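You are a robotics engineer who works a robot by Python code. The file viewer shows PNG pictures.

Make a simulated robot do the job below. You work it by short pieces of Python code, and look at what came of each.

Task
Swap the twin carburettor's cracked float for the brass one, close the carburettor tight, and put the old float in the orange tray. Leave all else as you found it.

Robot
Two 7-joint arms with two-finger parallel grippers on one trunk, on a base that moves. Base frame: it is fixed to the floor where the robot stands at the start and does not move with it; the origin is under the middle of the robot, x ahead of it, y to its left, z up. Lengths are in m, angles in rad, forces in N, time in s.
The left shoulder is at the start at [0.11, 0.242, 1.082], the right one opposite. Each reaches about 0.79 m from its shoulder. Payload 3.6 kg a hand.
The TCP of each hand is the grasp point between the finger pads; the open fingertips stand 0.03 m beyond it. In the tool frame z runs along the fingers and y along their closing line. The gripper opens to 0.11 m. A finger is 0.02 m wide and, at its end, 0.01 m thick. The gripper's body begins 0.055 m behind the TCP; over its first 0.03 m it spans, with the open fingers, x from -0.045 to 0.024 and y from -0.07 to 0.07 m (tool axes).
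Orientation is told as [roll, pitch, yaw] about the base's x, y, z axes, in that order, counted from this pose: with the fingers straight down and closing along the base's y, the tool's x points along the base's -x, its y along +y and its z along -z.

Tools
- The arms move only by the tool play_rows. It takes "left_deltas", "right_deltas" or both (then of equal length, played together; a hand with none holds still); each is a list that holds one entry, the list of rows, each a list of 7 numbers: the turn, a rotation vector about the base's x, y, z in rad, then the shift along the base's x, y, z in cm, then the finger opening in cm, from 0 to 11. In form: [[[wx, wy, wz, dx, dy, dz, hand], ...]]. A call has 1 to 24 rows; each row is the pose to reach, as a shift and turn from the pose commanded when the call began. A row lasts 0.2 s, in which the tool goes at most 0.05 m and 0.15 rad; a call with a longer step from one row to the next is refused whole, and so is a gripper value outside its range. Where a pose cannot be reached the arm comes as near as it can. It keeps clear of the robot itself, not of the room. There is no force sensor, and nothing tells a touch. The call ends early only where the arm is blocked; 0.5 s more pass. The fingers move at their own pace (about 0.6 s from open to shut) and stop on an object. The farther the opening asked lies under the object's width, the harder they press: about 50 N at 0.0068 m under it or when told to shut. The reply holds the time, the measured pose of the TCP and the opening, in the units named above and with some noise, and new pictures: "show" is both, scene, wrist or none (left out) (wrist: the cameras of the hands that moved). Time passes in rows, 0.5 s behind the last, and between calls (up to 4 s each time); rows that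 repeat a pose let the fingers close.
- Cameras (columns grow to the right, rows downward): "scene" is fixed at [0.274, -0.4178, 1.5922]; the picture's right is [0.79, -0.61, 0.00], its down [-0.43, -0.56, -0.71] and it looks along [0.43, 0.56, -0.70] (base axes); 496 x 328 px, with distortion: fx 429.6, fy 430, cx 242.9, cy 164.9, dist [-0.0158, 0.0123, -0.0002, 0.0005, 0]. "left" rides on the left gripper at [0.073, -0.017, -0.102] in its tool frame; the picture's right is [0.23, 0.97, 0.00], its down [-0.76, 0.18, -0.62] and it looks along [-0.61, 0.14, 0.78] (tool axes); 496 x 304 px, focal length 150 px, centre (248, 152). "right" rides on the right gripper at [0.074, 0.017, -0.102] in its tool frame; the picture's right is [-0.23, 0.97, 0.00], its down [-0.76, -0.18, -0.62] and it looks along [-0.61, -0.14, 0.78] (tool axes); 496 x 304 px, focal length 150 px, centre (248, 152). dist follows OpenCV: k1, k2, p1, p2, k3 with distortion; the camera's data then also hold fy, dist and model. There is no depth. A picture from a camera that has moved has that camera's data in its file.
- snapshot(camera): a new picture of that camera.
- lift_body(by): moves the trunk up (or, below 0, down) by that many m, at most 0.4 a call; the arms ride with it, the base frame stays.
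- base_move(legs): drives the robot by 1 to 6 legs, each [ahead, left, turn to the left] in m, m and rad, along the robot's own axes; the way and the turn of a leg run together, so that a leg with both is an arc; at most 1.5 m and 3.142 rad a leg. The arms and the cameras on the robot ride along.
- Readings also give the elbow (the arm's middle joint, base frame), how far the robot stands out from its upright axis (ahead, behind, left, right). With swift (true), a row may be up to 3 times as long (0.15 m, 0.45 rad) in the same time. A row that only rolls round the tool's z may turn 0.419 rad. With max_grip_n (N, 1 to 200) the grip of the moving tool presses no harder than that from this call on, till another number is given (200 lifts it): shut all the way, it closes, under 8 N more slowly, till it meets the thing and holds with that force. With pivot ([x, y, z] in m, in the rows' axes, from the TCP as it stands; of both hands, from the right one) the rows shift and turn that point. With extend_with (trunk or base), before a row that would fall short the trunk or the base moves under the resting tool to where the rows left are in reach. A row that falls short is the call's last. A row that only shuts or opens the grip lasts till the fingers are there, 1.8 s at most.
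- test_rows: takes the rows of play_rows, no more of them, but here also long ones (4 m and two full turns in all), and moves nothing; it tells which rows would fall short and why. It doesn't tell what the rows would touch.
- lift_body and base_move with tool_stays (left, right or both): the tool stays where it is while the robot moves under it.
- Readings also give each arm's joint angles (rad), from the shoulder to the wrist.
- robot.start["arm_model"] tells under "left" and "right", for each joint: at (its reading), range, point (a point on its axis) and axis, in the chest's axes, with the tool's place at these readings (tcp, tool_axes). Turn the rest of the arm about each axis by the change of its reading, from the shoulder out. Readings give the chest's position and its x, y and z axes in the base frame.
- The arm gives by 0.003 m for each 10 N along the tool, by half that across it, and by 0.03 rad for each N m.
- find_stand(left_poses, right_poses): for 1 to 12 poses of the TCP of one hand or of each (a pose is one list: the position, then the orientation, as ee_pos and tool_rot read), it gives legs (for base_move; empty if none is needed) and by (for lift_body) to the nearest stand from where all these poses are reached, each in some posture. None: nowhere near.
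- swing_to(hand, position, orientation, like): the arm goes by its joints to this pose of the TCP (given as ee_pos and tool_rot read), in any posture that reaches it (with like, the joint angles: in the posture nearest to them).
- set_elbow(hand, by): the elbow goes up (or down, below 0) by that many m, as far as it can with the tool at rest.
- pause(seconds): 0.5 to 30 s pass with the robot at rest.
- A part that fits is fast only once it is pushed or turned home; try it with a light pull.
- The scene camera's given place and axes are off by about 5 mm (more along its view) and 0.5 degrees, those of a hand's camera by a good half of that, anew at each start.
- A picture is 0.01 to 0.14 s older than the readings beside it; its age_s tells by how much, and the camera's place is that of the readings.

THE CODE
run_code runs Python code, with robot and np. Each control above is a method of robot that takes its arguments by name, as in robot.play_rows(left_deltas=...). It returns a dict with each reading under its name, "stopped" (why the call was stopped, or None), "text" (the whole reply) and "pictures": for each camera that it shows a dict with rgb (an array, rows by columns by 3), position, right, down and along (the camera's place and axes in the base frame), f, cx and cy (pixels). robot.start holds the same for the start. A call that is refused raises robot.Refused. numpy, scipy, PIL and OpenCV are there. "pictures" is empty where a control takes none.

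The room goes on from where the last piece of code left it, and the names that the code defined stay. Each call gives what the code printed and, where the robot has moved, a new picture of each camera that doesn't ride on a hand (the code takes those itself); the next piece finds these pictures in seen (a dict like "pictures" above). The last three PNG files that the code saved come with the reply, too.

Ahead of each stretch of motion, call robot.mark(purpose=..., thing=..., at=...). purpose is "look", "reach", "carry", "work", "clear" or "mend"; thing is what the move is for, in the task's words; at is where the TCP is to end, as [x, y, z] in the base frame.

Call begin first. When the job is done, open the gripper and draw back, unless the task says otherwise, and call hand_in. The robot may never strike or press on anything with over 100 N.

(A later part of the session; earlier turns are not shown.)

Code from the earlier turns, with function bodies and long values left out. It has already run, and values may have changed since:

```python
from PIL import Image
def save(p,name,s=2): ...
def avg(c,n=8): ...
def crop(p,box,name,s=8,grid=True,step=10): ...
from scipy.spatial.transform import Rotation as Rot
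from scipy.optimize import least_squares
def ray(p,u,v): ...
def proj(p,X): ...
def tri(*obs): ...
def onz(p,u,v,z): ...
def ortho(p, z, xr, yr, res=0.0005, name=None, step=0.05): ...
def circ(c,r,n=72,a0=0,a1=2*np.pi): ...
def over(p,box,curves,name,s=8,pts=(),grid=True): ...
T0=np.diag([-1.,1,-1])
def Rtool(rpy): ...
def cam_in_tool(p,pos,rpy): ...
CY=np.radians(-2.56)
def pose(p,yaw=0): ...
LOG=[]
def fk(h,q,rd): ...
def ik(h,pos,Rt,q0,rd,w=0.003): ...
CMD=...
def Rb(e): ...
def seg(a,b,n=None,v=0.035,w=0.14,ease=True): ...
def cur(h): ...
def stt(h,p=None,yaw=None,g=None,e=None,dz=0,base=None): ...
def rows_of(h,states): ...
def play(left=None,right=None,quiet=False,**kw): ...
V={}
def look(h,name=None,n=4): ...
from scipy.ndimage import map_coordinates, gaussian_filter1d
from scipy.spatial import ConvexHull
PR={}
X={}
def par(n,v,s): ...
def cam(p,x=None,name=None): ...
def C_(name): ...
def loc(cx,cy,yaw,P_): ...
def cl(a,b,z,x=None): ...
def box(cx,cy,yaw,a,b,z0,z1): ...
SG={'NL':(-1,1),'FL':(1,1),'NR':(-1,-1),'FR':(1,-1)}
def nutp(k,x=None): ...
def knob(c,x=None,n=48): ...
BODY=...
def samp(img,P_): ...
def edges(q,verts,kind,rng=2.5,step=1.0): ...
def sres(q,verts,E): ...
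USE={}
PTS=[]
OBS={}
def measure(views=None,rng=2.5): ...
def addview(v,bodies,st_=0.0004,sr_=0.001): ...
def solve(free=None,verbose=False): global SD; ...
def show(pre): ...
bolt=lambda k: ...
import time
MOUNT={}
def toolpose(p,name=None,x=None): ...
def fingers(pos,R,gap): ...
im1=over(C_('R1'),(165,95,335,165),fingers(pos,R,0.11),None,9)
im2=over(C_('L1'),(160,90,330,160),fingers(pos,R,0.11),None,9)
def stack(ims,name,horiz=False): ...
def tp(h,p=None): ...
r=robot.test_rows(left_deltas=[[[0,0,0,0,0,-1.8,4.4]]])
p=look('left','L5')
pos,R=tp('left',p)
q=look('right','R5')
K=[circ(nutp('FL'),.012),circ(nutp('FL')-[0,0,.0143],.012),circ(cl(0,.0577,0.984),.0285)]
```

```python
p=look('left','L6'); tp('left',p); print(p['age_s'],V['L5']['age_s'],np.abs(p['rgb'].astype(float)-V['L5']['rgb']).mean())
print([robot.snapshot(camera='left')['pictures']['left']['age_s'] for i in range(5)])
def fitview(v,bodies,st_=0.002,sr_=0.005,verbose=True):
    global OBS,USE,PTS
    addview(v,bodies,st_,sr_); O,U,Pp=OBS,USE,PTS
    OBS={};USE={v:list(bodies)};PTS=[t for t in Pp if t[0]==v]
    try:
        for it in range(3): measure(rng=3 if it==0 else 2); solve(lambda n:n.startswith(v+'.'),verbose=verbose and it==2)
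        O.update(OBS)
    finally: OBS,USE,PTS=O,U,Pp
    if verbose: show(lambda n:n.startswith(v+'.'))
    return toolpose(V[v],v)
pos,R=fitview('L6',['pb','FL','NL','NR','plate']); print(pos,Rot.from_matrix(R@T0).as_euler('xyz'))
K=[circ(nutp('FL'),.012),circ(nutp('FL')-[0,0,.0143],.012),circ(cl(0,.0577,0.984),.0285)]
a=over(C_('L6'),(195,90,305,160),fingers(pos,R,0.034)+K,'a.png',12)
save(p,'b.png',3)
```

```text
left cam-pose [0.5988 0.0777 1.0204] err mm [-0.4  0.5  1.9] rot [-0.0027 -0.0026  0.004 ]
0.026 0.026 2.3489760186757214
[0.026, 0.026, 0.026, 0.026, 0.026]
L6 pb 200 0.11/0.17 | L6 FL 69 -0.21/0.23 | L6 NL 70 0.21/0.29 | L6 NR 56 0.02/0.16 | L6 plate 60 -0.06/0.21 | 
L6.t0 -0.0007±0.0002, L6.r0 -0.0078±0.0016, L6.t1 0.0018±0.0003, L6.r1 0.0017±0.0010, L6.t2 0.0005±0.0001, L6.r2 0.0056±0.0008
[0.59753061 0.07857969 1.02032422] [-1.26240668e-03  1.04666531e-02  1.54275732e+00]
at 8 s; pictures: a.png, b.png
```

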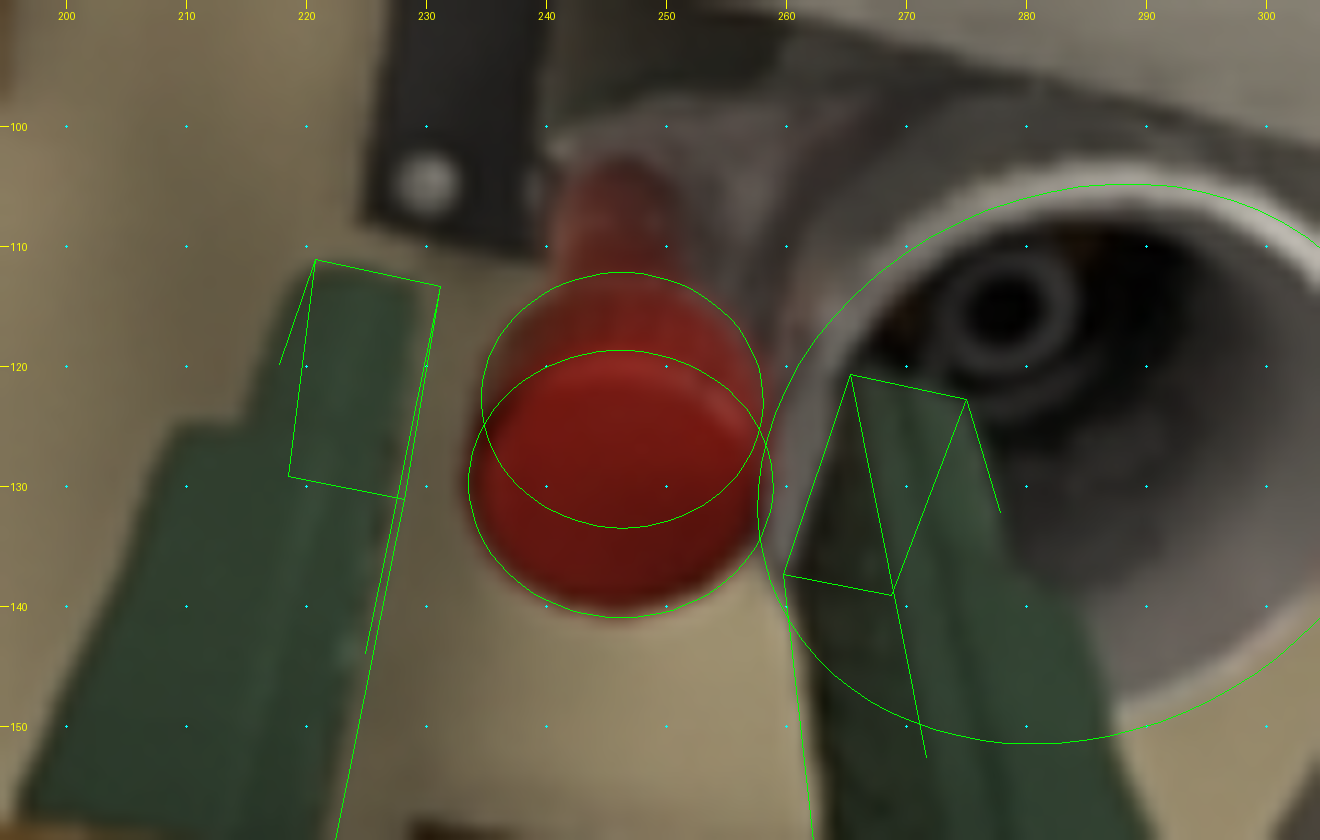

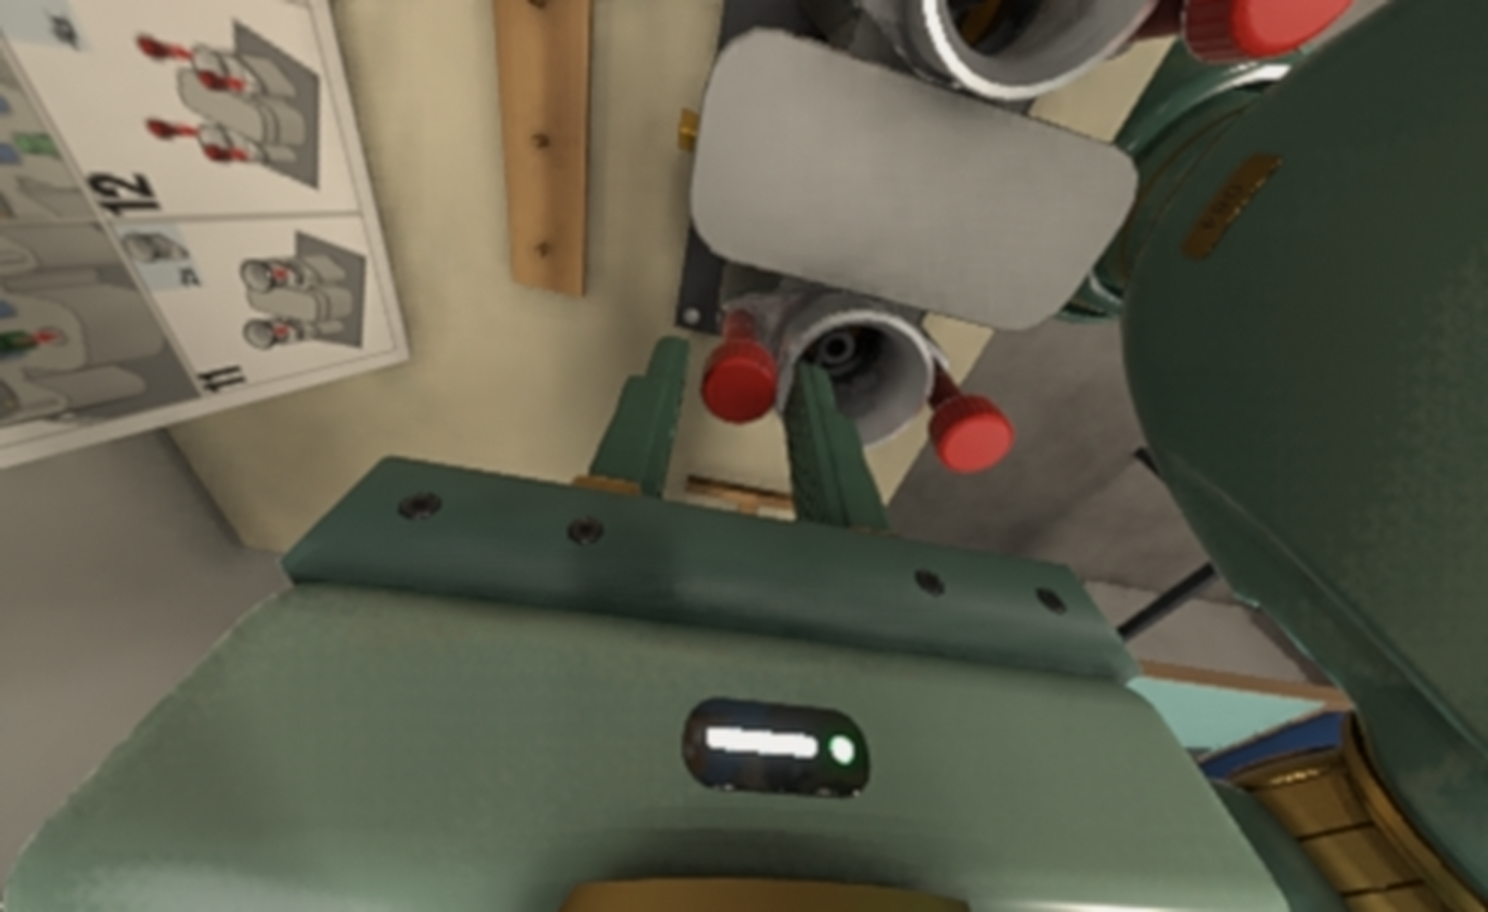

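```python
import inspect
par('fd',0.0007,0.001); par('fz',0.03,0.0004); par('fw',0.01,0.0005)
def fingerbody(v,s,gap):
    def f(x):
        pos,R=toolpose(V[v],v,x); y0=gap/2+x['fd']
        return np.array([[i*x['fw'],s*y,z] for i in(-1,1) for y in(y0,y0+0.005) for z in(-0.04,x['fz'])])@R.T+pos
    return (f,'finger')
def edges(q,verts,kind,rng=2.5,step=1.0):
    if ((verts-q['position'])@q['along']).min()<0.02: return None
    uv=proj(q,verts); H=uv[ConvexHull(uv).vertices]; H=np.vstack([H,H[:1]])
    L=np.r_[0,np.cumsum(np.linalg.norm(np.diff(H,axis=0),axis=1))]; s=np.arange(0,L[-1],step); i=np.searchsorted(L,s,side='right')-1
    d=(H[i+1]-H[i])/(L[i+1]-L[i])[:,None]; P_=H[i]+d*(s-L[i])[:,None]; N=np.stack([d[:,1],-d[:,0]],1)
    if np.mean(np.sum(N*(P_-uv.mean(0)),1))<0: N=-N
    h,w=q['rgb'].shape[:2]; ok=(P_[:,0]>4)&(P_[:,0]<w-5)&(P_[:,1]>4)&(P_[:,1]<h-5)
    if len(verts)<=8: ok&=(s-L[i]>2)&(L[i+1]-s>2)
    P_=P_[ok];N=N[ok]
    if len(P_)<5: return None
    t=np.arange(-rng-3,rng+3.01,0.25); col=samp(q['rgb'],P_[:,None]+t[None,:,None]*N[:,None])
    R_,G_,B_=col[...,0],col[...,1],col[...,2]; Y=(R_+G_+B_)/3
    F={'red':R_-G_,'dark':-Y,'wood':-(G_+B_)/2,'bright':Y,'brass':R_-B_,'any':None,'finger':-R_,'hole':-Y}[kind]
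    if F is None: g=np.linalg.norm(gaussian_filter1d(col,2,axis=1,order=1),axis=-1)
    else: g=-gaussian_filter1d(F,2,axis=1,order=1)
    out=[]
    isred=lambda c:c[0]>1.75*c[1] and c[0]>35
    table=lambda c:c[0]>80 and 1.02<c[0]/c[1]<1.22 and 1.12<c[1]/max(c[2],1)<1.5
    green=lambda c:c[1]>1.12*c[0]+1 and c[1]>c[2]
    for j in range(len(P_)):
        k=12+np.argmax(g[j,12:-12])
        if k in(12,len(t)-13): continue
        a=col[j,k-9];b=col[j,k+9]
        if kind=='red' and not(isred(a) and b[0]<1.35*b[1]+3 and not green(b)): continue
        if kind=='dark' and not(a.max()<100 and a.max()-a.min()<14 and not green(a) and table(b)): continue
        if kind=='wood' and not(a[0]>1.22*a[1] and a[0]<1.7*a[1] and table(b)): continue
        if kind=='finger' and not(green(a) and table(b)): continue
        if kind in('any','bright','brass','hole') and (green(a) or green(b)): continue
        if g[j,k]<1.0: continue
        wv=np.clip(g[j,k-5:k+6]-0.4*g[j,k],0,None); tt=(wv*t[k-5:k+6]).sum()/wv.sum()
        out.append(np.r_[P_[j]+tt*N[j],N[j]])
    return np.array(out) if len(out)>=6 else None
class Track(dict):
    def __init__(s,d): super().__init__(d); s.used=set()
    def __getitem__(s,k): s.used.add(k); return dict.__getitem__(s,k)
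def solve(free=None,verbose=False,iters=4,views=None):
    global SD
    names=[n for n in PR if free is None or free(n)]; idx={n:i for i,n in enumerate(names)}
    p0=np.array([PR[n][0] for n in names]); sg=np.array([PR[n][1] for n in names])
    blocks={}
    for (v,b),E in OBS.items():
        if views is None or v in views: blocks.setdefault(v,[[],[]])[0].append((b,E))
    for t in PTS:
        if views is None or t[0] in views: blocks.setdefault(t[0],[[],[]])[1].append(t)
    for it in range(iters):
        H=np.eye(len(names)); gr=(np.array([X[n] for n in names])-p0)/sg
        for v,(bs,ps) in blocks.items():
            tr=Track(X); q=cam(V[v],tr,v); cd=[n for n in tr.used if n in idx]; qs={}
            for n in cd:
                x=dict(X); x[n]+=PR[n][1]*1e-3; qs[n]=cam(V[v],x,v)
            items=[(BODY[b][0],(lambda q,W,E=E:sres(q,W,E)/0.3),min(1,16/len(E))) for b,E in bs]+[(fn,(lambda q,W,u=u,vv=vv,s=s:(proj(q,W)-[u,vv])/s),1) for _,fn,u,vv,s in ps]
            for fn,rf,wt in items:
                tr=Track(X); W=fn(tr); bd=[n for n in tr.used if n in idx]; r0=rf(q,W); dep=list(set(cd)|set(bd))
                if not dep: continue
                J=np.zeros((len(r0),len(dep)))
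                for j,n in enumerate(dep):
                    W1=W
                    if n in bd: x=dict(X); x[n]+=PR[n][1]*1e-3; W1=fn(x)
                    J[:,j]=(rf(qs.get(n,q),W1)-r0)/1e-3
                w=wt/(1+(r0/1.5)**2) if wt!=1 or len(r0)>2 else np.ones(2)/(1+(r0/3)**2)
                ii=[idx[n] for n in dep]; H[np.ix_(ii,ii)]+=J.T@(J*w[:,None]); gr[ii]+=J.T@(w*r0)
        dz=-np.linalg.solve(H,gr)
        for n,d in zip(names,dz*sg): X[n]+=d
    SD.update(zip(names,np.sqrt(np.diag(np.linalg.inv(H)))*sg))
    if verbose:
        for (v,b),E in OBS.items():
            if views is None or v in views:
                e=sres(C_(v),BODY[b][0](X),E); print(v,b,len(E),'%.2f/%.2f'%(np.median(e),np.median(abs(e))),end=' | ')
        print()
def addview(v,bodies,st_=0.0009,sr_=0.004,gap=None):
    USE[v]=list(bodies)
    if V[v]['cam']!='scene':
        for i in range(3): par(f'{v}.t{i}',0.,st_); par(f'{v}.r{i}',0.,sr_)
        if gap:
            for s in(-1,1): BODY[f'fg{v}{s}']=fingerbody(v,s,gap); USE[v].append(f'fg{v}{s}')
for v in ['L5','R5']:
    USE.pop(v,None)
    for k in [k for k in OBS if k[0]==v]: OBS.pop(k)
for v,g in dict(L0=.11,L1=.11,L2=None,L3=.0437,L6=.034,R0=.11,R1=.11,R3=None).items(): addview(v,USE[v],gap=g)
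par('pb_yaw',CY,0.02)
t=time.time()
for it in range(3): measure(rng=3 if it==0 else 2); solve(verbose=it==2)
show(lambda n:'.' not in n); show(lambda n:n.split('.')[0] in('left','right')); print(time.time()-t)
def pp(v):
    pos,R=toolpose(V[v],v); e=Rot.from_matrix(R@T0); rv=(e*Rb(V[v]['cmd'][1]).inv()).as_rotvec() if 'cmd' in V[v] else e.as_rotvec()
    print(v,'true tcp',pos.round(4),'vs cmd mm',((pos-V[v]['cmd'][0])*1000).round(1) if 'cmd' in V[v] else '', 'vs given mm',((pos-toolpose(V[v])[0])*1000).round(1),'rot',rv.round(4)); return pos,R
for v in ['L0','L1','L2','L3','L6','R0','R1','R3']: pp(v)
print({k:nutp(k).round(4) for k in SG})
```

```text
L0 plate 258 -0.02/0.09 | L0 pb 64 0.07/0.11 | L0 NL 76 0.35/0.42 | L0 FR 79 -0.34/0.34 | L0 NR 59 -0.00/0.22 | R0 plate 141 -0.02/0.10 | R0 pb 39 0.03/0.09 | R0 hb 136 -0.02/0.16 | R0 NL 42 -0.06/0.08 | S0 pb 166 -0.06/0.08 | S0 FL 38 -0.15/0.15 | S0 FR 31 -0.07/0.07 | L1 plate 115 0.01/0.09 | L1 pb 248 -0.02/0.09 | L1 FL 91 0.17/0.17 | R1 plate 184 -0.02/0.12 | R1 pb 55 0.01/0.09 | R1 hb 198 -0.01/0.21 | R1 NL 65 -0.00/0.07 | R1 NR 51 0.06/0.10 | R1 FL 50 -0.05/0.06 | S1 plate 205 0.08/0.10 | S1 NR 41 0.00/0.03 | S1 NL 29 -0.03/0.07 | L2 plate 138 -0.11/0.16 | L2 pb 197 0.05/0.20 | L2 FL 51 -0.00/0.20 | L3 pb 196 0.03/0.13 | L3 FL 66 -0.11/0.20 | L3 NL 66 0.03/0.19 | L3 NR 40 0.01/0.07 | L3 plate 62 -0.02/0.17 | L6 pb 202 -0.06/0.17 | L6 FL 69 -0.19/0.21 | L6 NL 70 0.21/0.25 | L6 NR 48 0.01/0.16 | L6 plate 67 -0.04/0.13 | L0 fgL0-1 27 -0.04/0.08 | L0 fgL01 67 0.03/0.08 | R0 fgR0-1 47 0.09/0.17 | R0 fgR01 20 -0.09/0.10 | L1 fgL1-1 51 -0.10/0.14 | L1 fgL11 72 0.08/0.11 | R1 fgR1-1 62 0.03/0.15 | R1 fgR11 47 -0.07/0.09 | L3 fgL3-1 49 -0.03/0.13 | L3 fgL31 22 -0.12/0.12 | R3 plate 189 -0.02/0.10 | R3 pb 55 0.00/0.08 | R3 hb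 197 0.01/0.18 | R3 NL 66 0.01/0.09 | R3 NR 48 0.11/0.16 | R3 FL 48 -0.26/0.27 | L6 fgL6-1 47 0.30/0.36 | L6 fgL61 14 -0.05/0.12 | 
cx 0.5541±0.0004, cy 0.0221±0.0004, yaw -0.0496±0.0015, zt 0.8502±0.0012, pl_a 0.0748±0.0002, pl_b 0.1047±0.0003, pl_h 0.0038±0.0007, na 0.0418±0.0001, nb 0.0576±0.0001, nz 1.0018±0.0007, kr 0.0119±0.0000, kh 0.0145±0.0002, pb_x 0.7043±0.0006, pb_y 0.0150±0.0005, pb_yaw -0.0427±0.0185, pb_a 0.0209±0.0019, pb_b 0.1012±0.0005, pb_h 0.0043±0.0007, hb_x 0.4911±0.0009, hb_y -0.2862±0.0016, hb_yaw -0.0438±0.0045, hb_a 0.0429±0.0009, hb_b 0.0825±0.0012, hb_h 0.0096±0.0044, bo_a 0.0651±0.0003, bo_b 0.0948±0.0003, bo_h 0.0057±0.0006, fd 0.0007±0.0001, fz 0.0300±0.0004, fw 0.0109±0.0001
left.r0 0.0024±0.0019, left.t0 0.0011±0.0002, left.r1 0.0016±0.0017, left.t1 0.0046±0.0004, left.r2 -0.0009±0.0012, left.t2 0.0005±0.0005, left.f 0.0009±0.0014, left.cx -0.3998±0.1878, left.cy -0.5477±0.2229, right.r0 0.0042±0.0023, right.t0 0.0013±0.0004, right.r1 0.0025±0.0023, right.t1 0.0003±0.0004, right.r2 0.0051±0.0013, right.t2 0.0008±0.0005, right.f -0.0014±0.0015, right.cx -0.5674±0.2324, right.cy -0.3850±0.2353
4.255145072937012
L0 true tcp [0.522  0.1852 1.0516] vs cmd mm  vs given mm [-0.6 -0.1  1.2] rot [ 0.0019  0.0001 -0.0039]
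L1 true tcp [0.654  0.1851 1.0502] vs cmd mm [-1.2  0.2 -0.1] vs given mm [-1.5 -0.1 -0.6] rot [ 0.002  -0.0017 -0.0009]
L2 true tcp [0.6257 0.1252 1.0605] vs cmd mm [0.7 0.2 0.5] vs given mm [ 1.1  0.7 -0. ] rot [ 0.0051  0.0001 -0.0031]
L3 true tcp [0.5958 0.0731 1.0364] vs cmd mm [-1.  -0.9  0.4] vs given mm [ 1.2 -0.3 -0.9] rot [0.0003 0.0003 0.004 ]
L6 true tcp [0.5987 0.0772 1.0202] vs cmd mm [-0.5 -0.   1.7] vs given mm [-0.1 -0.5 -0.2] rot [-0.0064 -0.0046  0.0044]
R0 true tcp [ 0.3749 -0.1696  1.1477] vs cmd mm  vs given mm [0.1 0.3 0.3] rot [ 0.0021 -0.0011 -0.0009]
R1 true tcp [ 0.5082 -0.1693  1.1461] vs cmd mm [ 0.9  0.7 -0.1] vs given mm [ 1.1  0.5 -0.1] rot [ 0.0014 -0.0014  0.0015]
R3 true tcp [ 0.5068 -0.1694  1.1465] vs cmd mm [-0.5  0.6  0.3] vs given mm [-0.2 -0.2 -0.1] rot [ 0.0019 -0.0025  0.0015]
{'NL': array([0.5152, 0.0817, 1.0018]), 'FL': array([0.5987, 0.0776, 1.0018]), 'NR': array([ 0.5095, -0.0333,  1.0018]), 'FR': array([ 0.593 , -0.0374,  1.0018])}
at 8 s; pictures: none, as the robot has not moved
```

```python
robot.mark(purpose='work',thing='far left red nut: unscrew',at=[0.599,0.0775,1.02])
a=stt('left',[0.5992,0.0775,1.0177]); b=stt('left',g=1.5,base=a)
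c=stt('left',yaw=0.55,dz=0.002,base=b)
rows=[a,b]+seg(b,c,w=0.41)
print(len(rows))
try: play(left=rows)
except robot.Refused as e: print('refused',e)
```

```text
19
t12.6 left cmd [0.5992 0.0775 1.0197] yaw 0.550 err mm [-1.1  0.5  0. ] rot [-0.001  0.001  0.003] gap 0.0233 q7 2.19
TEXT: ["left joints allow a turn about the tool's z of: [6.109, -1.047]"]
at 13 s; pictures: scene
```

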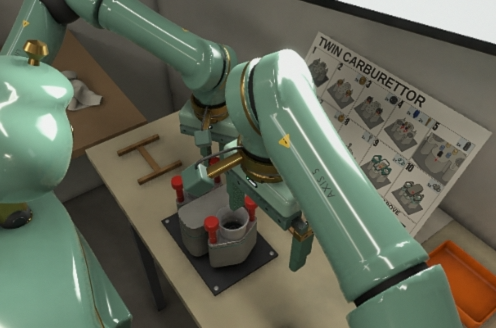

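```python
print(LOG[-1]['left_joint angles'],LOG[-1]['left_elbow'])
p=look('left','L7'); q=look('right','R7'); look('scene','S7')
def fitview(v,bodies,gap=None,verbose=False,extra=None):
    addview(v,bodies,gap=gap)
    for it in range(3):
        measure([v],rng=3 if it==0 else 2); solve(lambda n:n.startswith(v+'.') or (extra is not None and extra(n)),verbose=verbose and it==2,views=[v],iters=2)
    if V[v]['cam']!='scene': return pp(v)
pos,R=fitview('L7',['plate','pb','NL','NR','FR'],verbose=True); fitview('R7',['plate','pb','hb','NL','NR'],verbose=True)
K=[circ(nutp('FL'),.012),circ(nutp('FL')-[0,0,.0143],.012)]
a=over(C_('L7'),(195,70,305,160),fingers(pos,R,0.0233)+K,'a.png',12)
stack([crop(V['R3'],(360,85,420,130),None,14),crop(V['R7'],(360,85,420,130),None,14)],'b.png',True)
save(p,'c.png',3)
```

```text
[2.574, 0.368, -2.056, 1.831, 2.667, -1.527, 2.19] [0.4711, 0.3313, 1.2783]
L7 plate 59 -0.06/0.09 | L7 pb 250 0.13/0.19 | L7 NL 102 0.04/0.09 | L7 FR 70 -0.00/0.08 | 
L7 true tcp [0.5975 0.0771 1.0199] vs cmd mm [-1.7 -0.4  0.2] vs given mm [-0.4 -0.7  0.6] rot [ 0.0033 -0.0041 -0.0013]
R7 plate 185 -0.01/0.11 | R7 pb 53 0.09/0.13 | R7 hb 198 0.03/0.18 | R7 NL 65 -0.00/0.06 | R7 NR 51 0.15/0.17 | 
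R7 true tcp [ 0.5068 -0.1694  1.1466] vs cmd mm [-0.5  0.6  0.4] vs given mm [-0.1  0.2 -0.3] rot [ 0.0014 -0.0024  0.0012]
at 13 s; pictures: a.png, b.png, c.png
```

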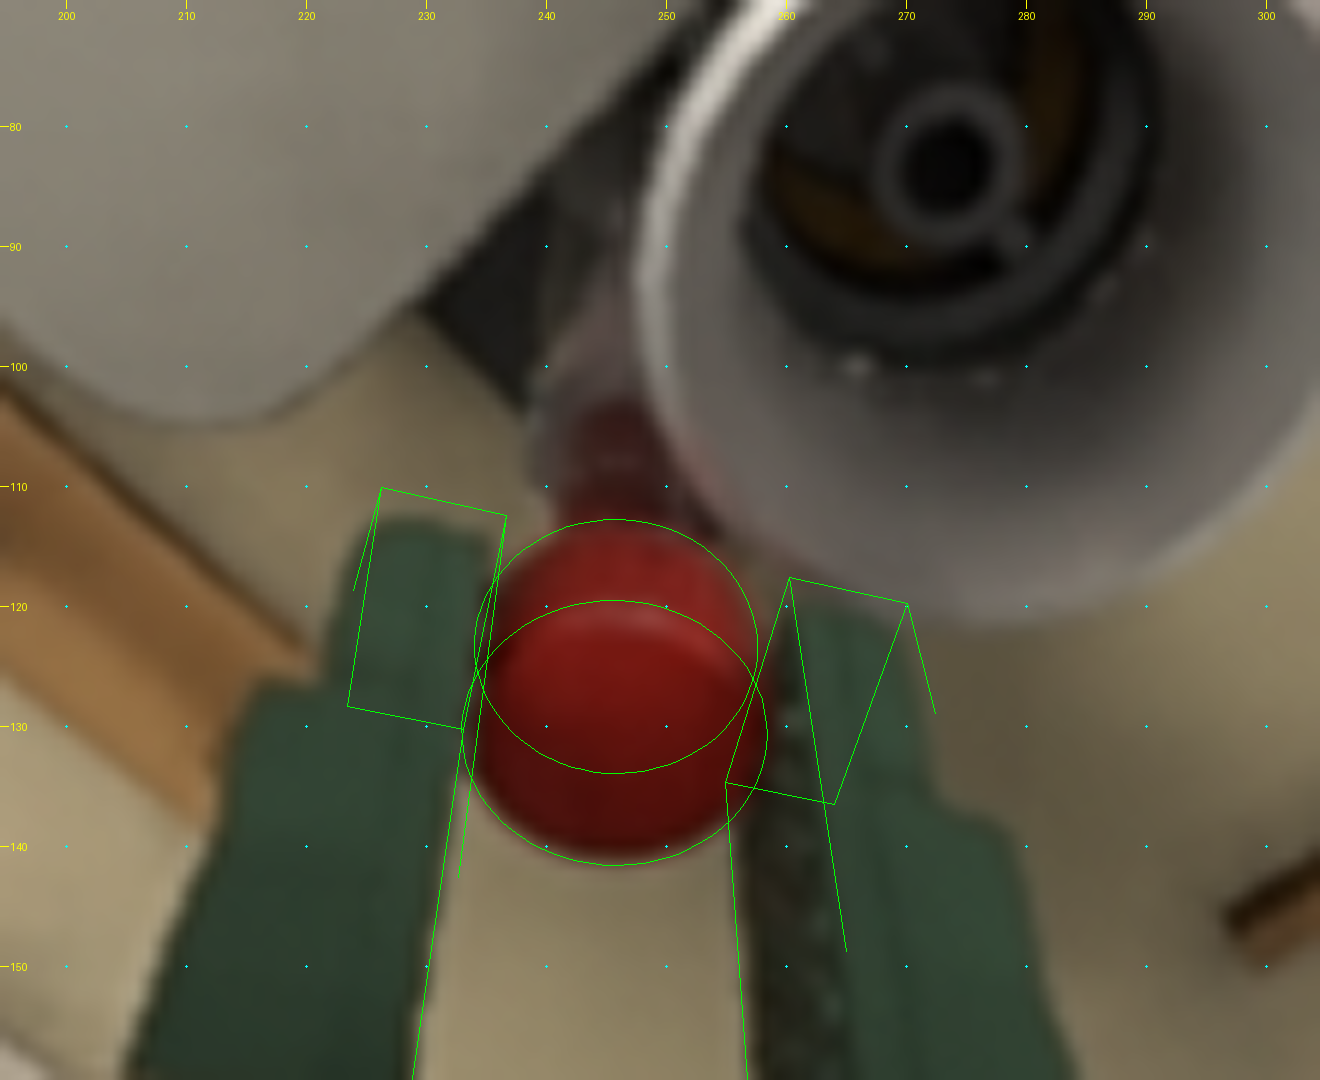

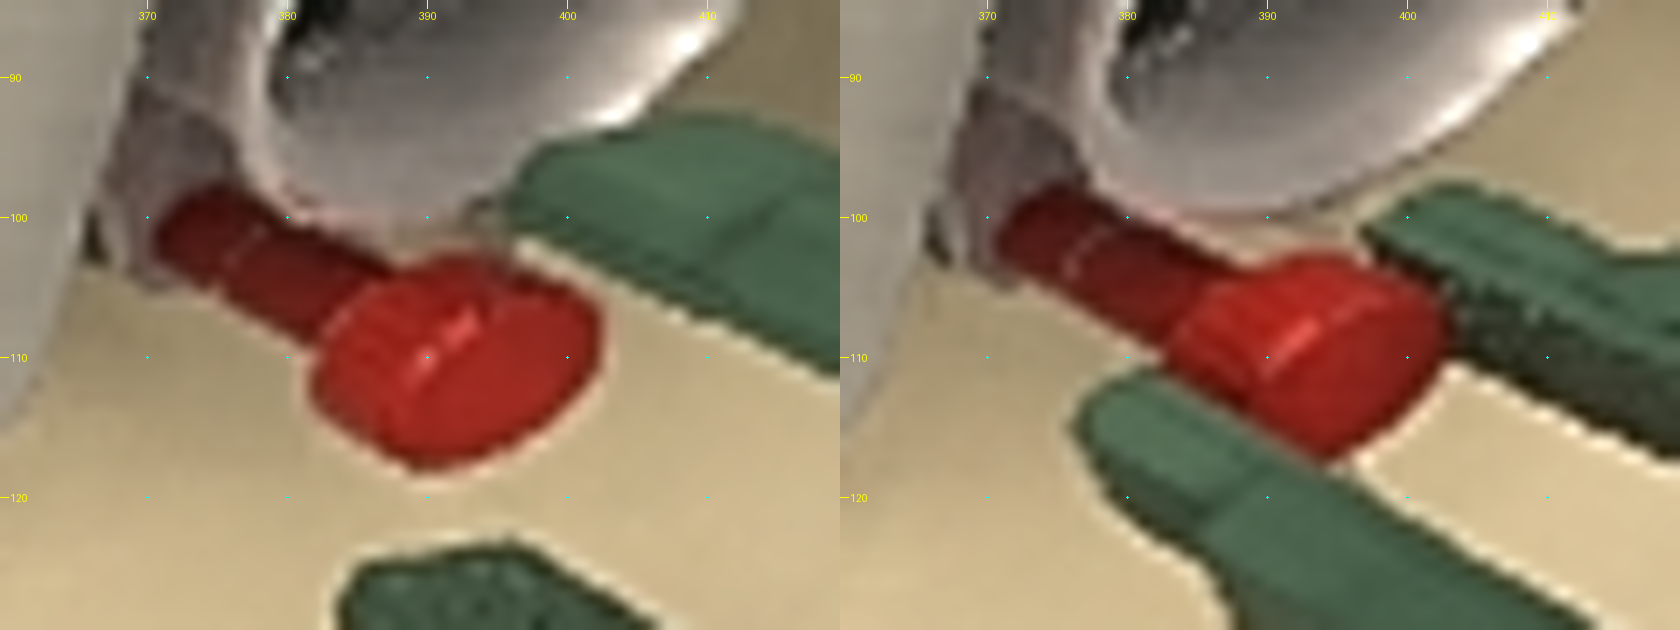

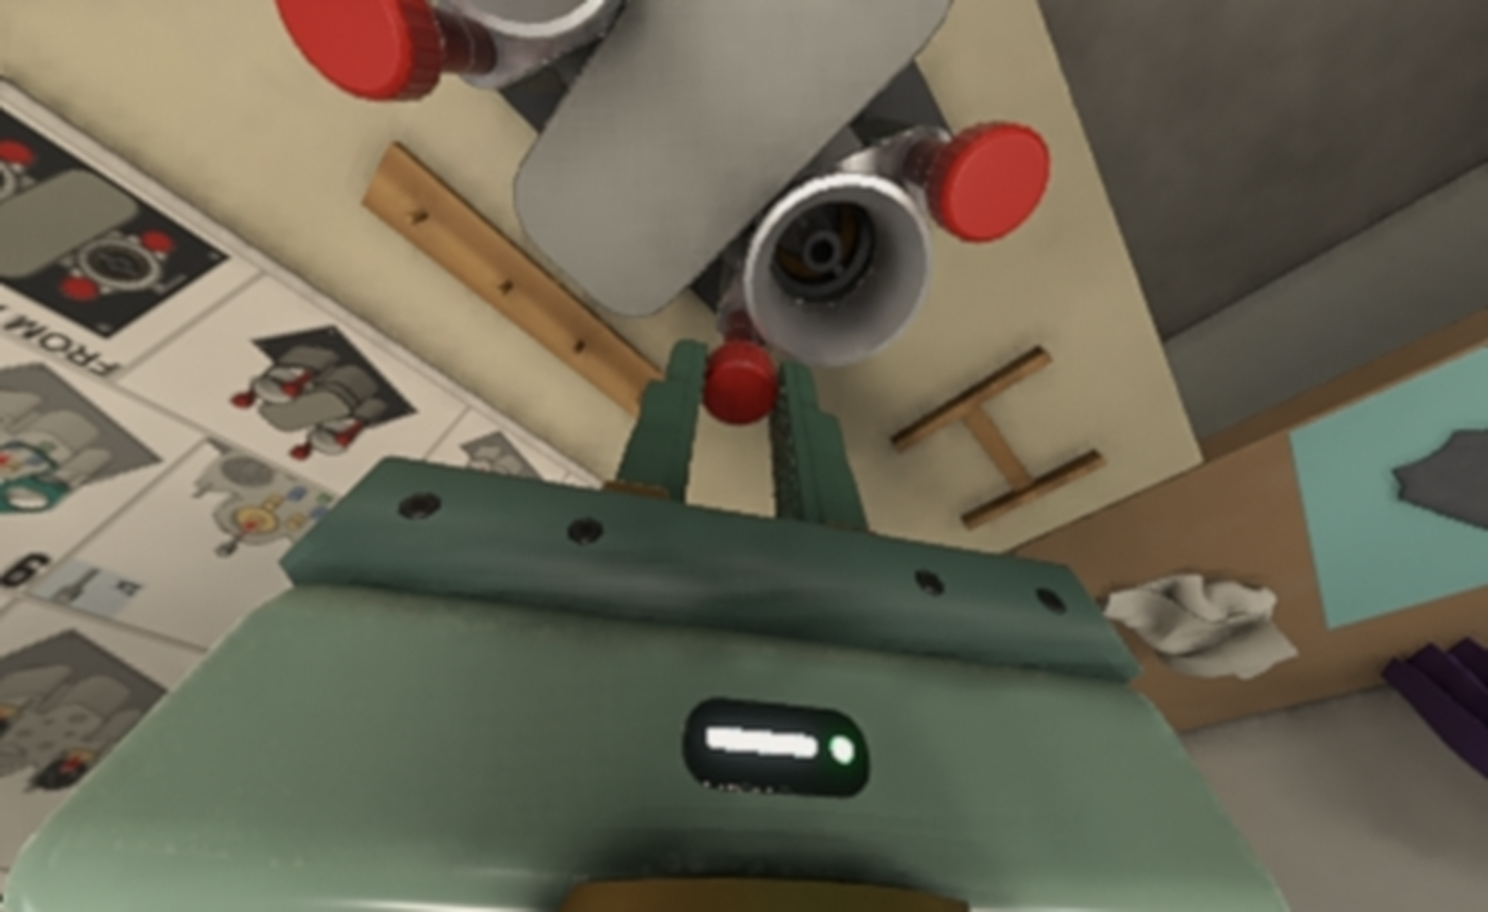

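```python
def knobfit(views,c0,free=(1,1,1),rng=2.5,verbose=True,sig=0.003):
    c=np.array(c0,float); fr=np.array(free,bool); c0=c.copy()
    for it in range(3):
        Es=[(C_(v),edges(C_(v),knob(c),'red',rng)) for v in views]; Es=[e for e in Es if e[1] is not None]
        def f(z):
            d=c.copy(); d[fr]=z; return np.concatenate([sres(q,knob(d),E)/0.3*min(1,np.sqrt(16/len(E))) for q,E in Es]+[(d-c0)/sig])
        r=least_squares(f,c[fr],loss='soft_l1',x_scale=0.001); c[fr]=r.x
    if verbose: print('knob',views,c.round(4),'d mm',((c-c0)*1000).round(2),[len(E) for q,E in Es])
    return c
knobfit(['R3'],nutp('FL'),(0,0,1)); knobfit(['R7'],nutp('FL'),(0,0,1))
play(left=seg(cur('left'),stt('left',dz=0.004),n=2))
look('left','L8'); look('right','R8')
fitview('L8',['plate','pb','NL','NR','FR']); fitview('R8',['plate','pb','hb','NL','NR'])
knobfit(['R8'],nutp('FL')+[0,0,.002],(0,0,1))
stack([crop(V['R7'],(360,85,420,130),None,14),crop(V['R8'],(360,85,420,130),None,14)],'b.png',True);
```

```text
knob ['R3'] [0.5987 0.0776 1.0014] d mm [ 0.    0.   -0.46] [49]
knob ['R7'] [0.5987 0.0776 1.0018] d mm [ 0.  0. -0.] [29]
t13.2 left cmd [0.5992 0.0775 1.0237] yaw 0.550 err mm [-1.1  0.5 -4. ] rot [0.001 0.002 0.001] gap 0.0233 q7 2.189
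TEXT: ["left joints allow a turn about the tool's z of: [6.109, -1.047]"]
L8 true tcp [0.5975 0.0772 1.0199] vs cmd mm [-1.7 -0.3 -3.8] vs given mm [-0.5 -0.7  0.6] rot [ 0.0028 -0.0036 -0.0018]
R8 true tcp [ 0.5074 -0.1698  1.1461] vs cmd mm [ 0.1  0.2 -0.1] vs given mm [ 0.5  1.3 -0.4] rot [ 0.0027 -0.0021  0.0016]
knob ['R8'] [0.5987 0.0776 1.002 ] d mm [ 0.    0.   -1.84] [29]
at 13 s; pictures: scene, b.png
```

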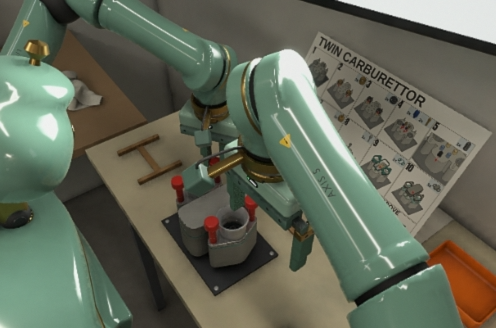

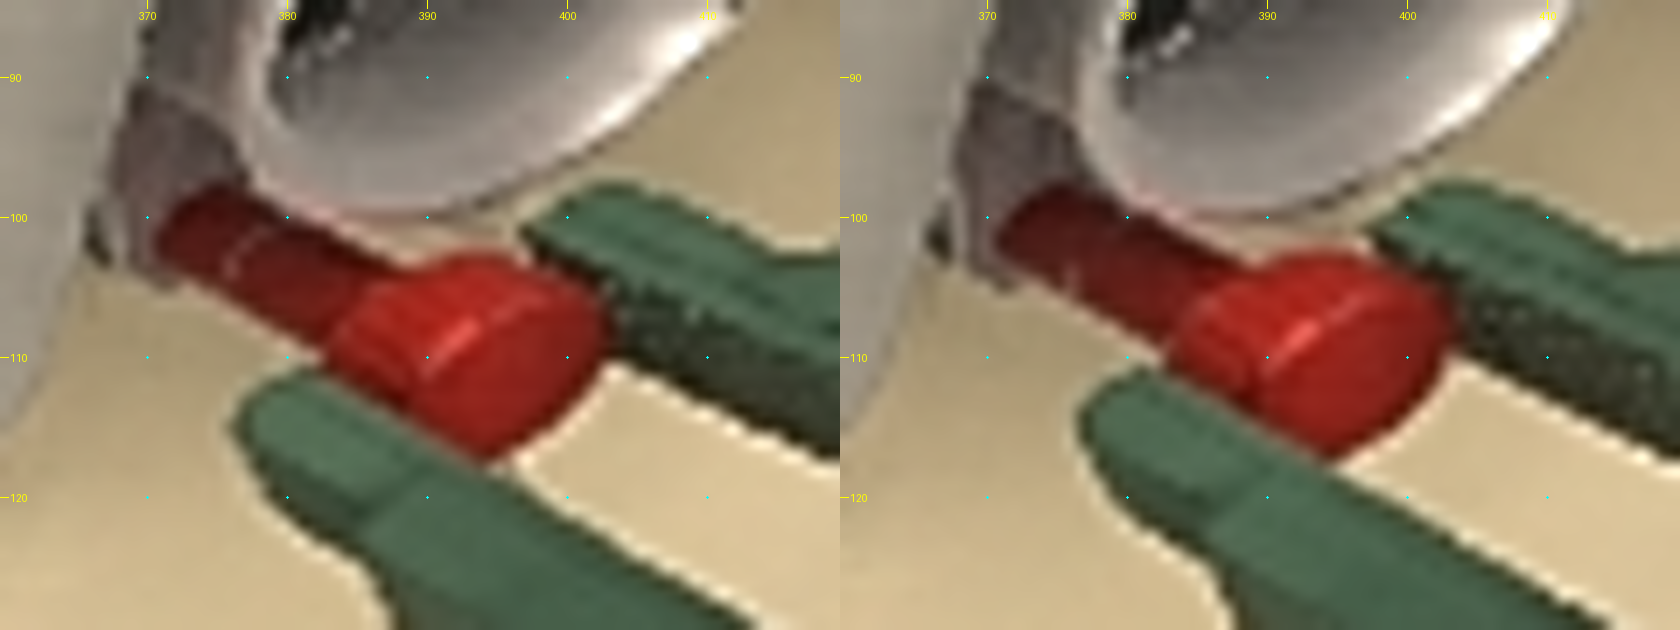

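```python
def zerr(h):
    p=robot.snapshot(camera=h)['pictures'][h]; p['cam']=h
    return (toolpose(p)[0]-CMD[h]['p'])*1000
def stroke(h,xy,z0,y0,y1,dz,gopen=3.2,gshut=1.5,**kw):
    a=stt(h,g=gopen); b=stt(h,[xy[0],xy[1],z0],yaw=y0,base=a); c=stt(h,g=gshut,base=b); d=stt(h,yaw=y1,dz=dz,base=c)
    n=int(np.ceil(abs(y1-y0)/0.40*1.12))
    def es(a,b):
        n=int(np.ceil(abs(b[1][2]-a[1][2])/0.41))+1
        w=np.r_[0.5,np.ones(n-2),0.5] if n>2 else np.ones(n); s=np.cumsum(w)/w.sum()
        return [(a[0]+(b[0]-a[0])*x,a[1]+(b[1]-a[1])*x,b[2]) for x in s]
    play(**{h:[a]+es(a,b)},quiet=True,**kw); play(**{h:[c]+es(c,d)},**kw)
    e=zerr(h); print('cam err',e.round(1)); return e
stroke('left',(0.5995,0.0776),1.0185,-4.6,1.1,0.004)
look('right','R9'); fitview('R9',['plate','pb','hb','NL','NR']); knobfit(['R9'],nutp('FL')+[0,0,.002],(0,0,1))
print(LOG[-1]['left_joint angles'])
stack([crop(V['R7'],(360,85,420,130),None,14),crop(V['R9'],(360,85,420,130),None,14)],'b.png',True);
```

```text
TEXT: ["left joints allow a turn about the tool's z of: [1.047, -6.283]"]
t20.7 left cmd [0.5995 0.0776 1.0225] yaw 1.100 err mm [-0.8 -0.2 -3.8] rot [-0.003 -0.001  0.004] gap 0.0235 q7 2.69
TEXT: ["left joints allow a turn about the tool's z of: [6.283, -0.524]"]
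cam err [-1.6  0.  -2.4]
R9 true tcp [ 0.5073 -0.1698  1.1462] vs cmd mm [-0.   0.2 -0. ] vs given mm [ 0.5  1.3 -0.4] rot [ 0.0026 -0.0021  0.0015]
knob ['R9'] [0.5987 0.0776 1.0028] d mm [ 0.    0.   -1.07] [28]
[2.615, 0.349, -2.11, 1.834, 2.686, -1.471, 2.69]
at 21 s; pictures: scene, b.png
```

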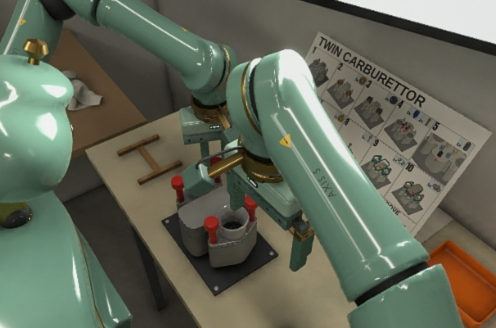

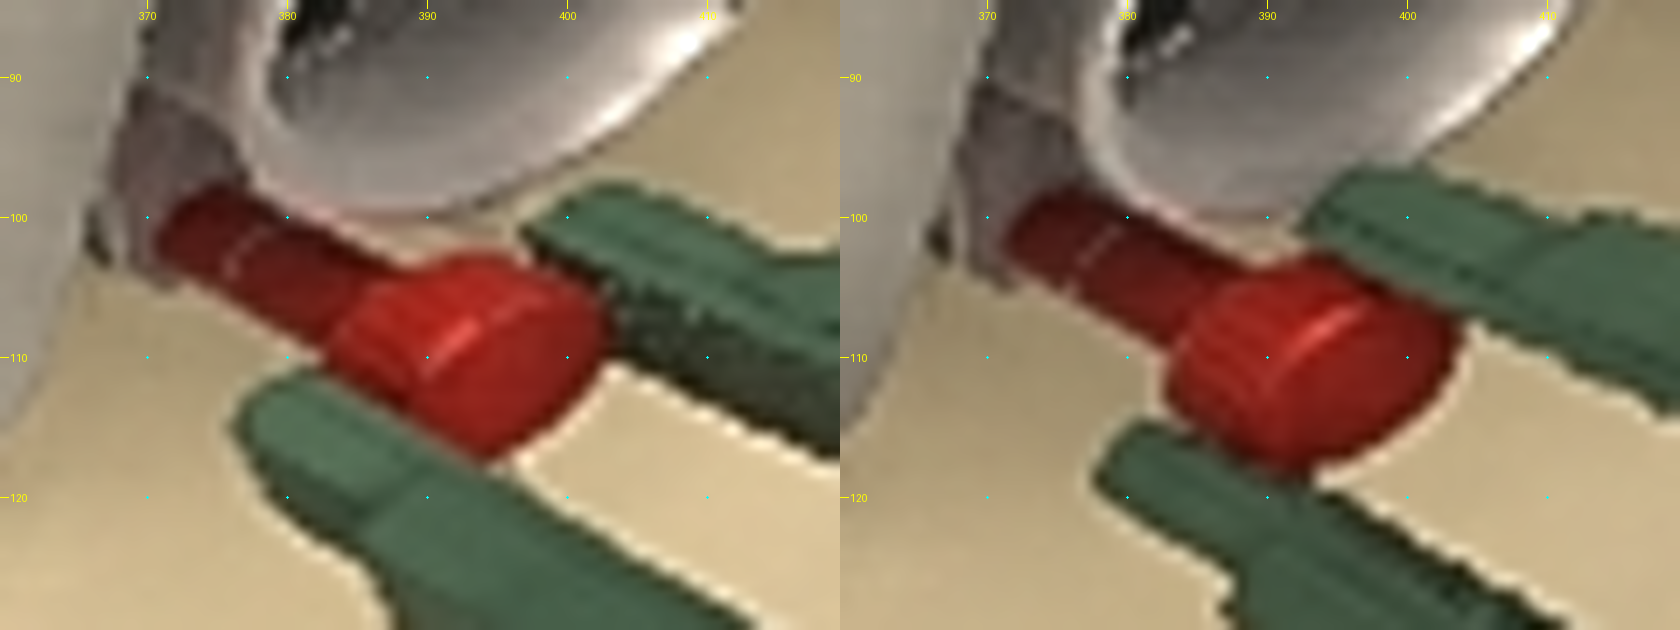

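```python
TURN={'FL':5.3+5.7}
for i in range(2):
    z0=1.0185+0.0008*(i+1)
    e=stroke('left',(0.5997,0.0776),z0,-4.6,1.1,0.0045); TURN['FL']+=5.7
    nm='R10_%d'%i; look('right',nm); fitview(nm,['plate','pb','hb','NL','NR']); k=knobfit([nm],nutp('FL')+[0,0,.003],(0,0,1))
    if e[2]>-1.2: break
print(TURN)
stack([crop(V['R7'],(360,85,420,130),None,14),crop(V[nm],(360,85,420,130),None,14)],'b.png',True);
```

```text
TEXT: ["left joints allow a turn about the tool's z of: [1.047, -6.283]"]
t28.5 left cmd [0.5997 0.0776 1.0238] yaw 1.100 err mm [-1.5 -0.4 -2.5] rot [ 0.001 -0.     0.001] gap 0.0233 q7 2.662
TEXT: ["left joints allow a turn about the tool's z of: [6.283, -0.524]"]
cam err [-1.9  1.4 -1.9]
R10_0 true tcp [ 0.5073 -0.1695  1.1462] vs cmd mm [-0.   0.5  0. ] vs given mm [ 0.6  1.4 -0.4] rot [ 0.0023 -0.0023  0.0015]
knob ['R10_0'] [0.5987 0.0776 1.0038] d mm [ 0.    0.   -1.01] [31]
TEXT: ["left joints allow a turn about the tool's z of: [1.047, -6.283]"]
t36.2 left cmd [0.5997 0.0776 1.0246] yaw 1.100 err mm [-1.3 -0.1 -3.1] rot [-0.005  0.003  0.002] gap 0.0233 q7 2.669
TEXT: ["left joints allow a turn about the tool's z of: [6.283, -0.524]"]
cam err [-2.   0.2 -2.1]
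R10_1 true tcp [ 0.5074 -0.1697  1.146 ] vs cmd mm [ 0.1  0.3 -0.2] vs given mm [ 0.6  1.4 -0.4] rot [ 0.0023 -0.002   0.0017]
knob ['R10_1'] [0.5987 0.0776 1.0046] d mm [ 0.    0.   -0.23] [30]
{'FL': 22.4}
at 36 s; pictures: scene, b.png
```

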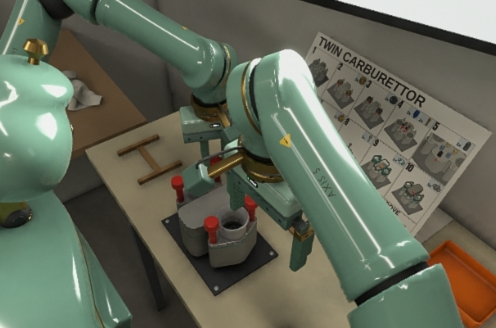

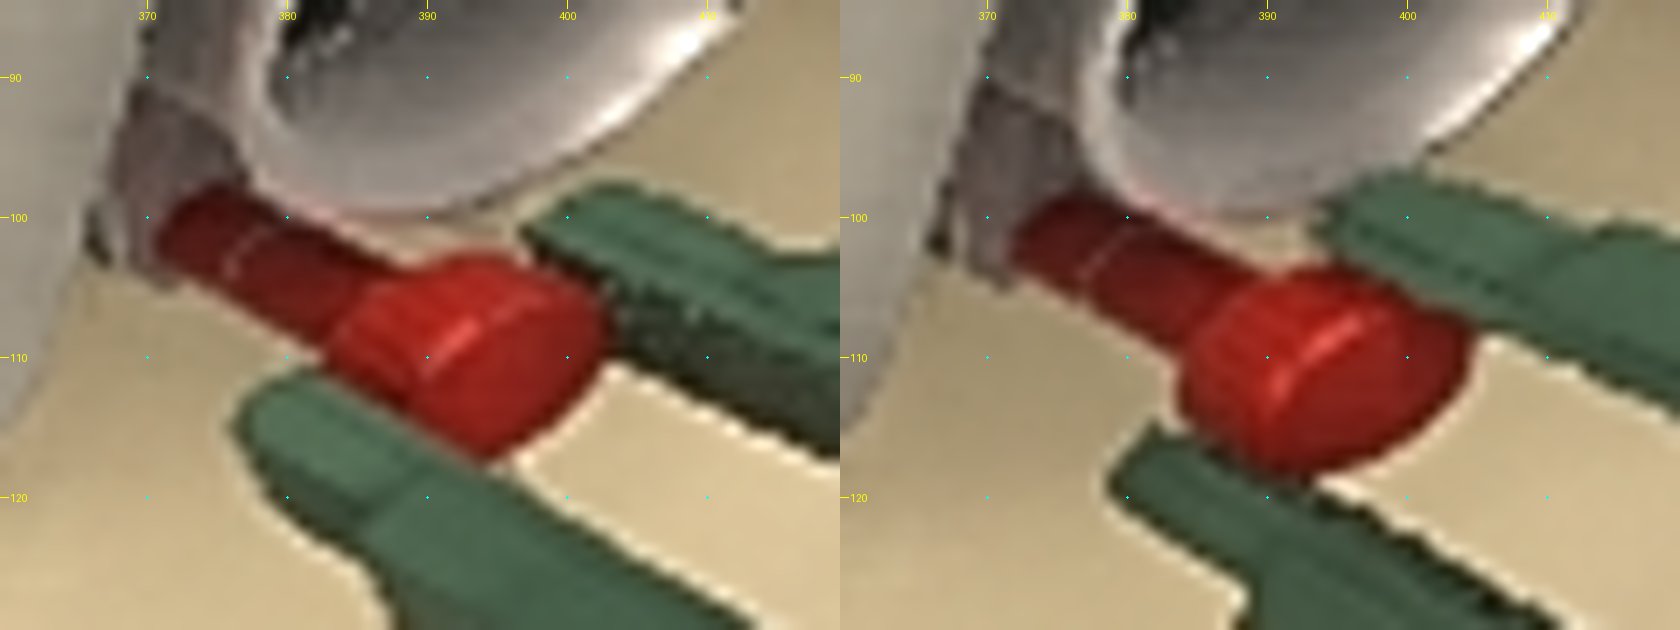

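```python
for i in range(2,5):
    z0=1.0185+0.0009*(i+1)
    e=stroke('left',(0.5988,0.0776),z0,-4.6,1.2,0.005); TURN['FL']+=5.8
    nm='R10_%d'%i; look('right',nm); fitview(nm,['plate','pb','hb','NL','NR']); k=knobfit([nm],nutp('FL')+[0,0,.004],(0,0,1))
    if e[2]>-1.2: break
print(TURN)
stack([crop(V['R7'],(360,85,420,130),None,14),crop(V[nm],(360,85,420,130),None,14)],'b.png',True);
```

```text
TEXT: ["left joints allow a turn about the tool's z of: [1.047, -6.283]"]
t44.2 left cmd [0.5988 0.0776 1.0262] yaw 1.200 err mm [-1.5  0.6  0.8] rot [ 0.003 -0.002  0.003] gap 0.0229 q7 2.772
TEXT: ["left joints allow a turn about the tool's z of: [6.283, -0.349]"]
cam err [-0.9  0.2  1.6]
R10_2 true tcp [ 0.5069 -0.1689  1.1464] vs cmd mm [-0.4  1.1  0.2] vs given mm [1.4 0.7 0.2] rot [ 0.0006 -0.0031  0.0009]
knob ['R10_2'] [0.5987 0.0776 1.0081] d mm [0.   0.   2.23] [28]
{'FL': 28.2}
at 44 s; pictures: scene, b.png
```

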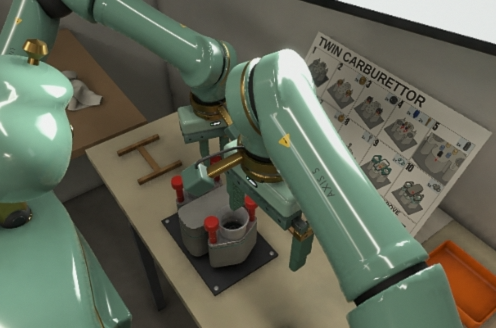

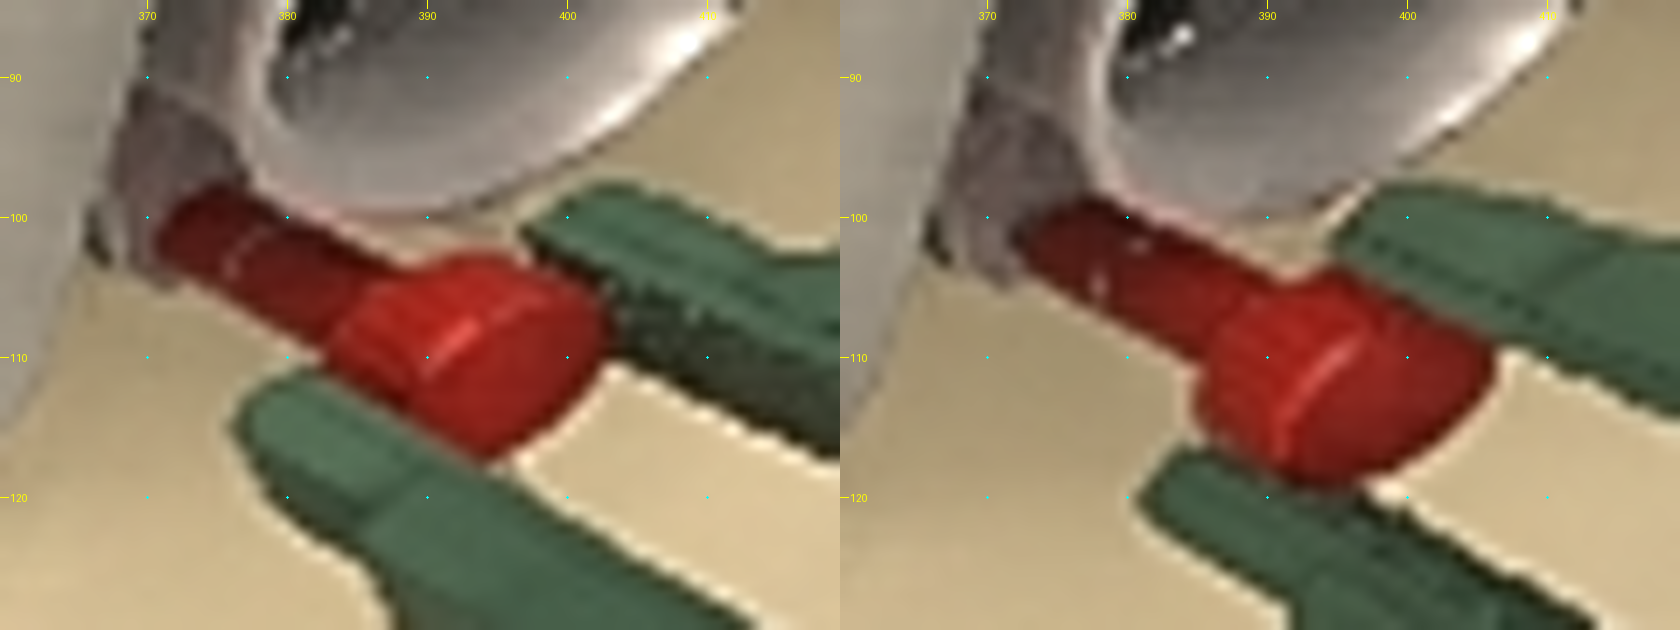

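```python
look('left','L11'); fitview('L11',['plate','pb','NL','NR','FR'])
robot.mark(purpose='carry',thing='far left red nut to its peg',at=[0.708,0.09,0.935])
play(left=seg(cur('left'),stt('left',dz=0.026),n=3))
look('left','L12'); look('right','R12'); look('scene','S12'); fitview('L12',['plate','pb','NL','NR','FR']); fitview('R12',['plate','pb','hb','NL','NR'])
crop(V['R12'],(355,85,435,135),'a.png',16); crop(V['L12'],(150,0,300,150),'b.png',8);
```

```text
L11 true tcp [0.5972 0.077  1.0266] vs cmd mm [-1.6 -0.6  0.4] vs given mm [-0.7 -0.8 -1.2] rot [ 0.0008 -0.0031  0.006 ]
t45.1 left cmd [0.5988 0.0776 1.0522] yaw 1.200 err mm [-0.6 -0.4  1.9] rot [ 0.002 -0.001 -0.   ] gap 0.0229 q7 2.761
TEXT: ["left joints allow a turn about the tool's z of: [6.283, -0.349]"]
L12 true tcp [0.5972 0.0767 1.0534] vs cmd mm [-1.6 -0.9  1.2] vs given mm [-0.2 -1.  -1.1] rot [-0.0007 -0.0001  0.0025]
R12 true tcp [ 0.5068 -0.1691  1.1463] vs cmd mm [-0.5  0.9  0.1] vs given mm [1.4 0.6 0.4] rot [ 0.0008 -0.0024  0.0015]
at 45 s; pictures: scene, a.png, b.png
```

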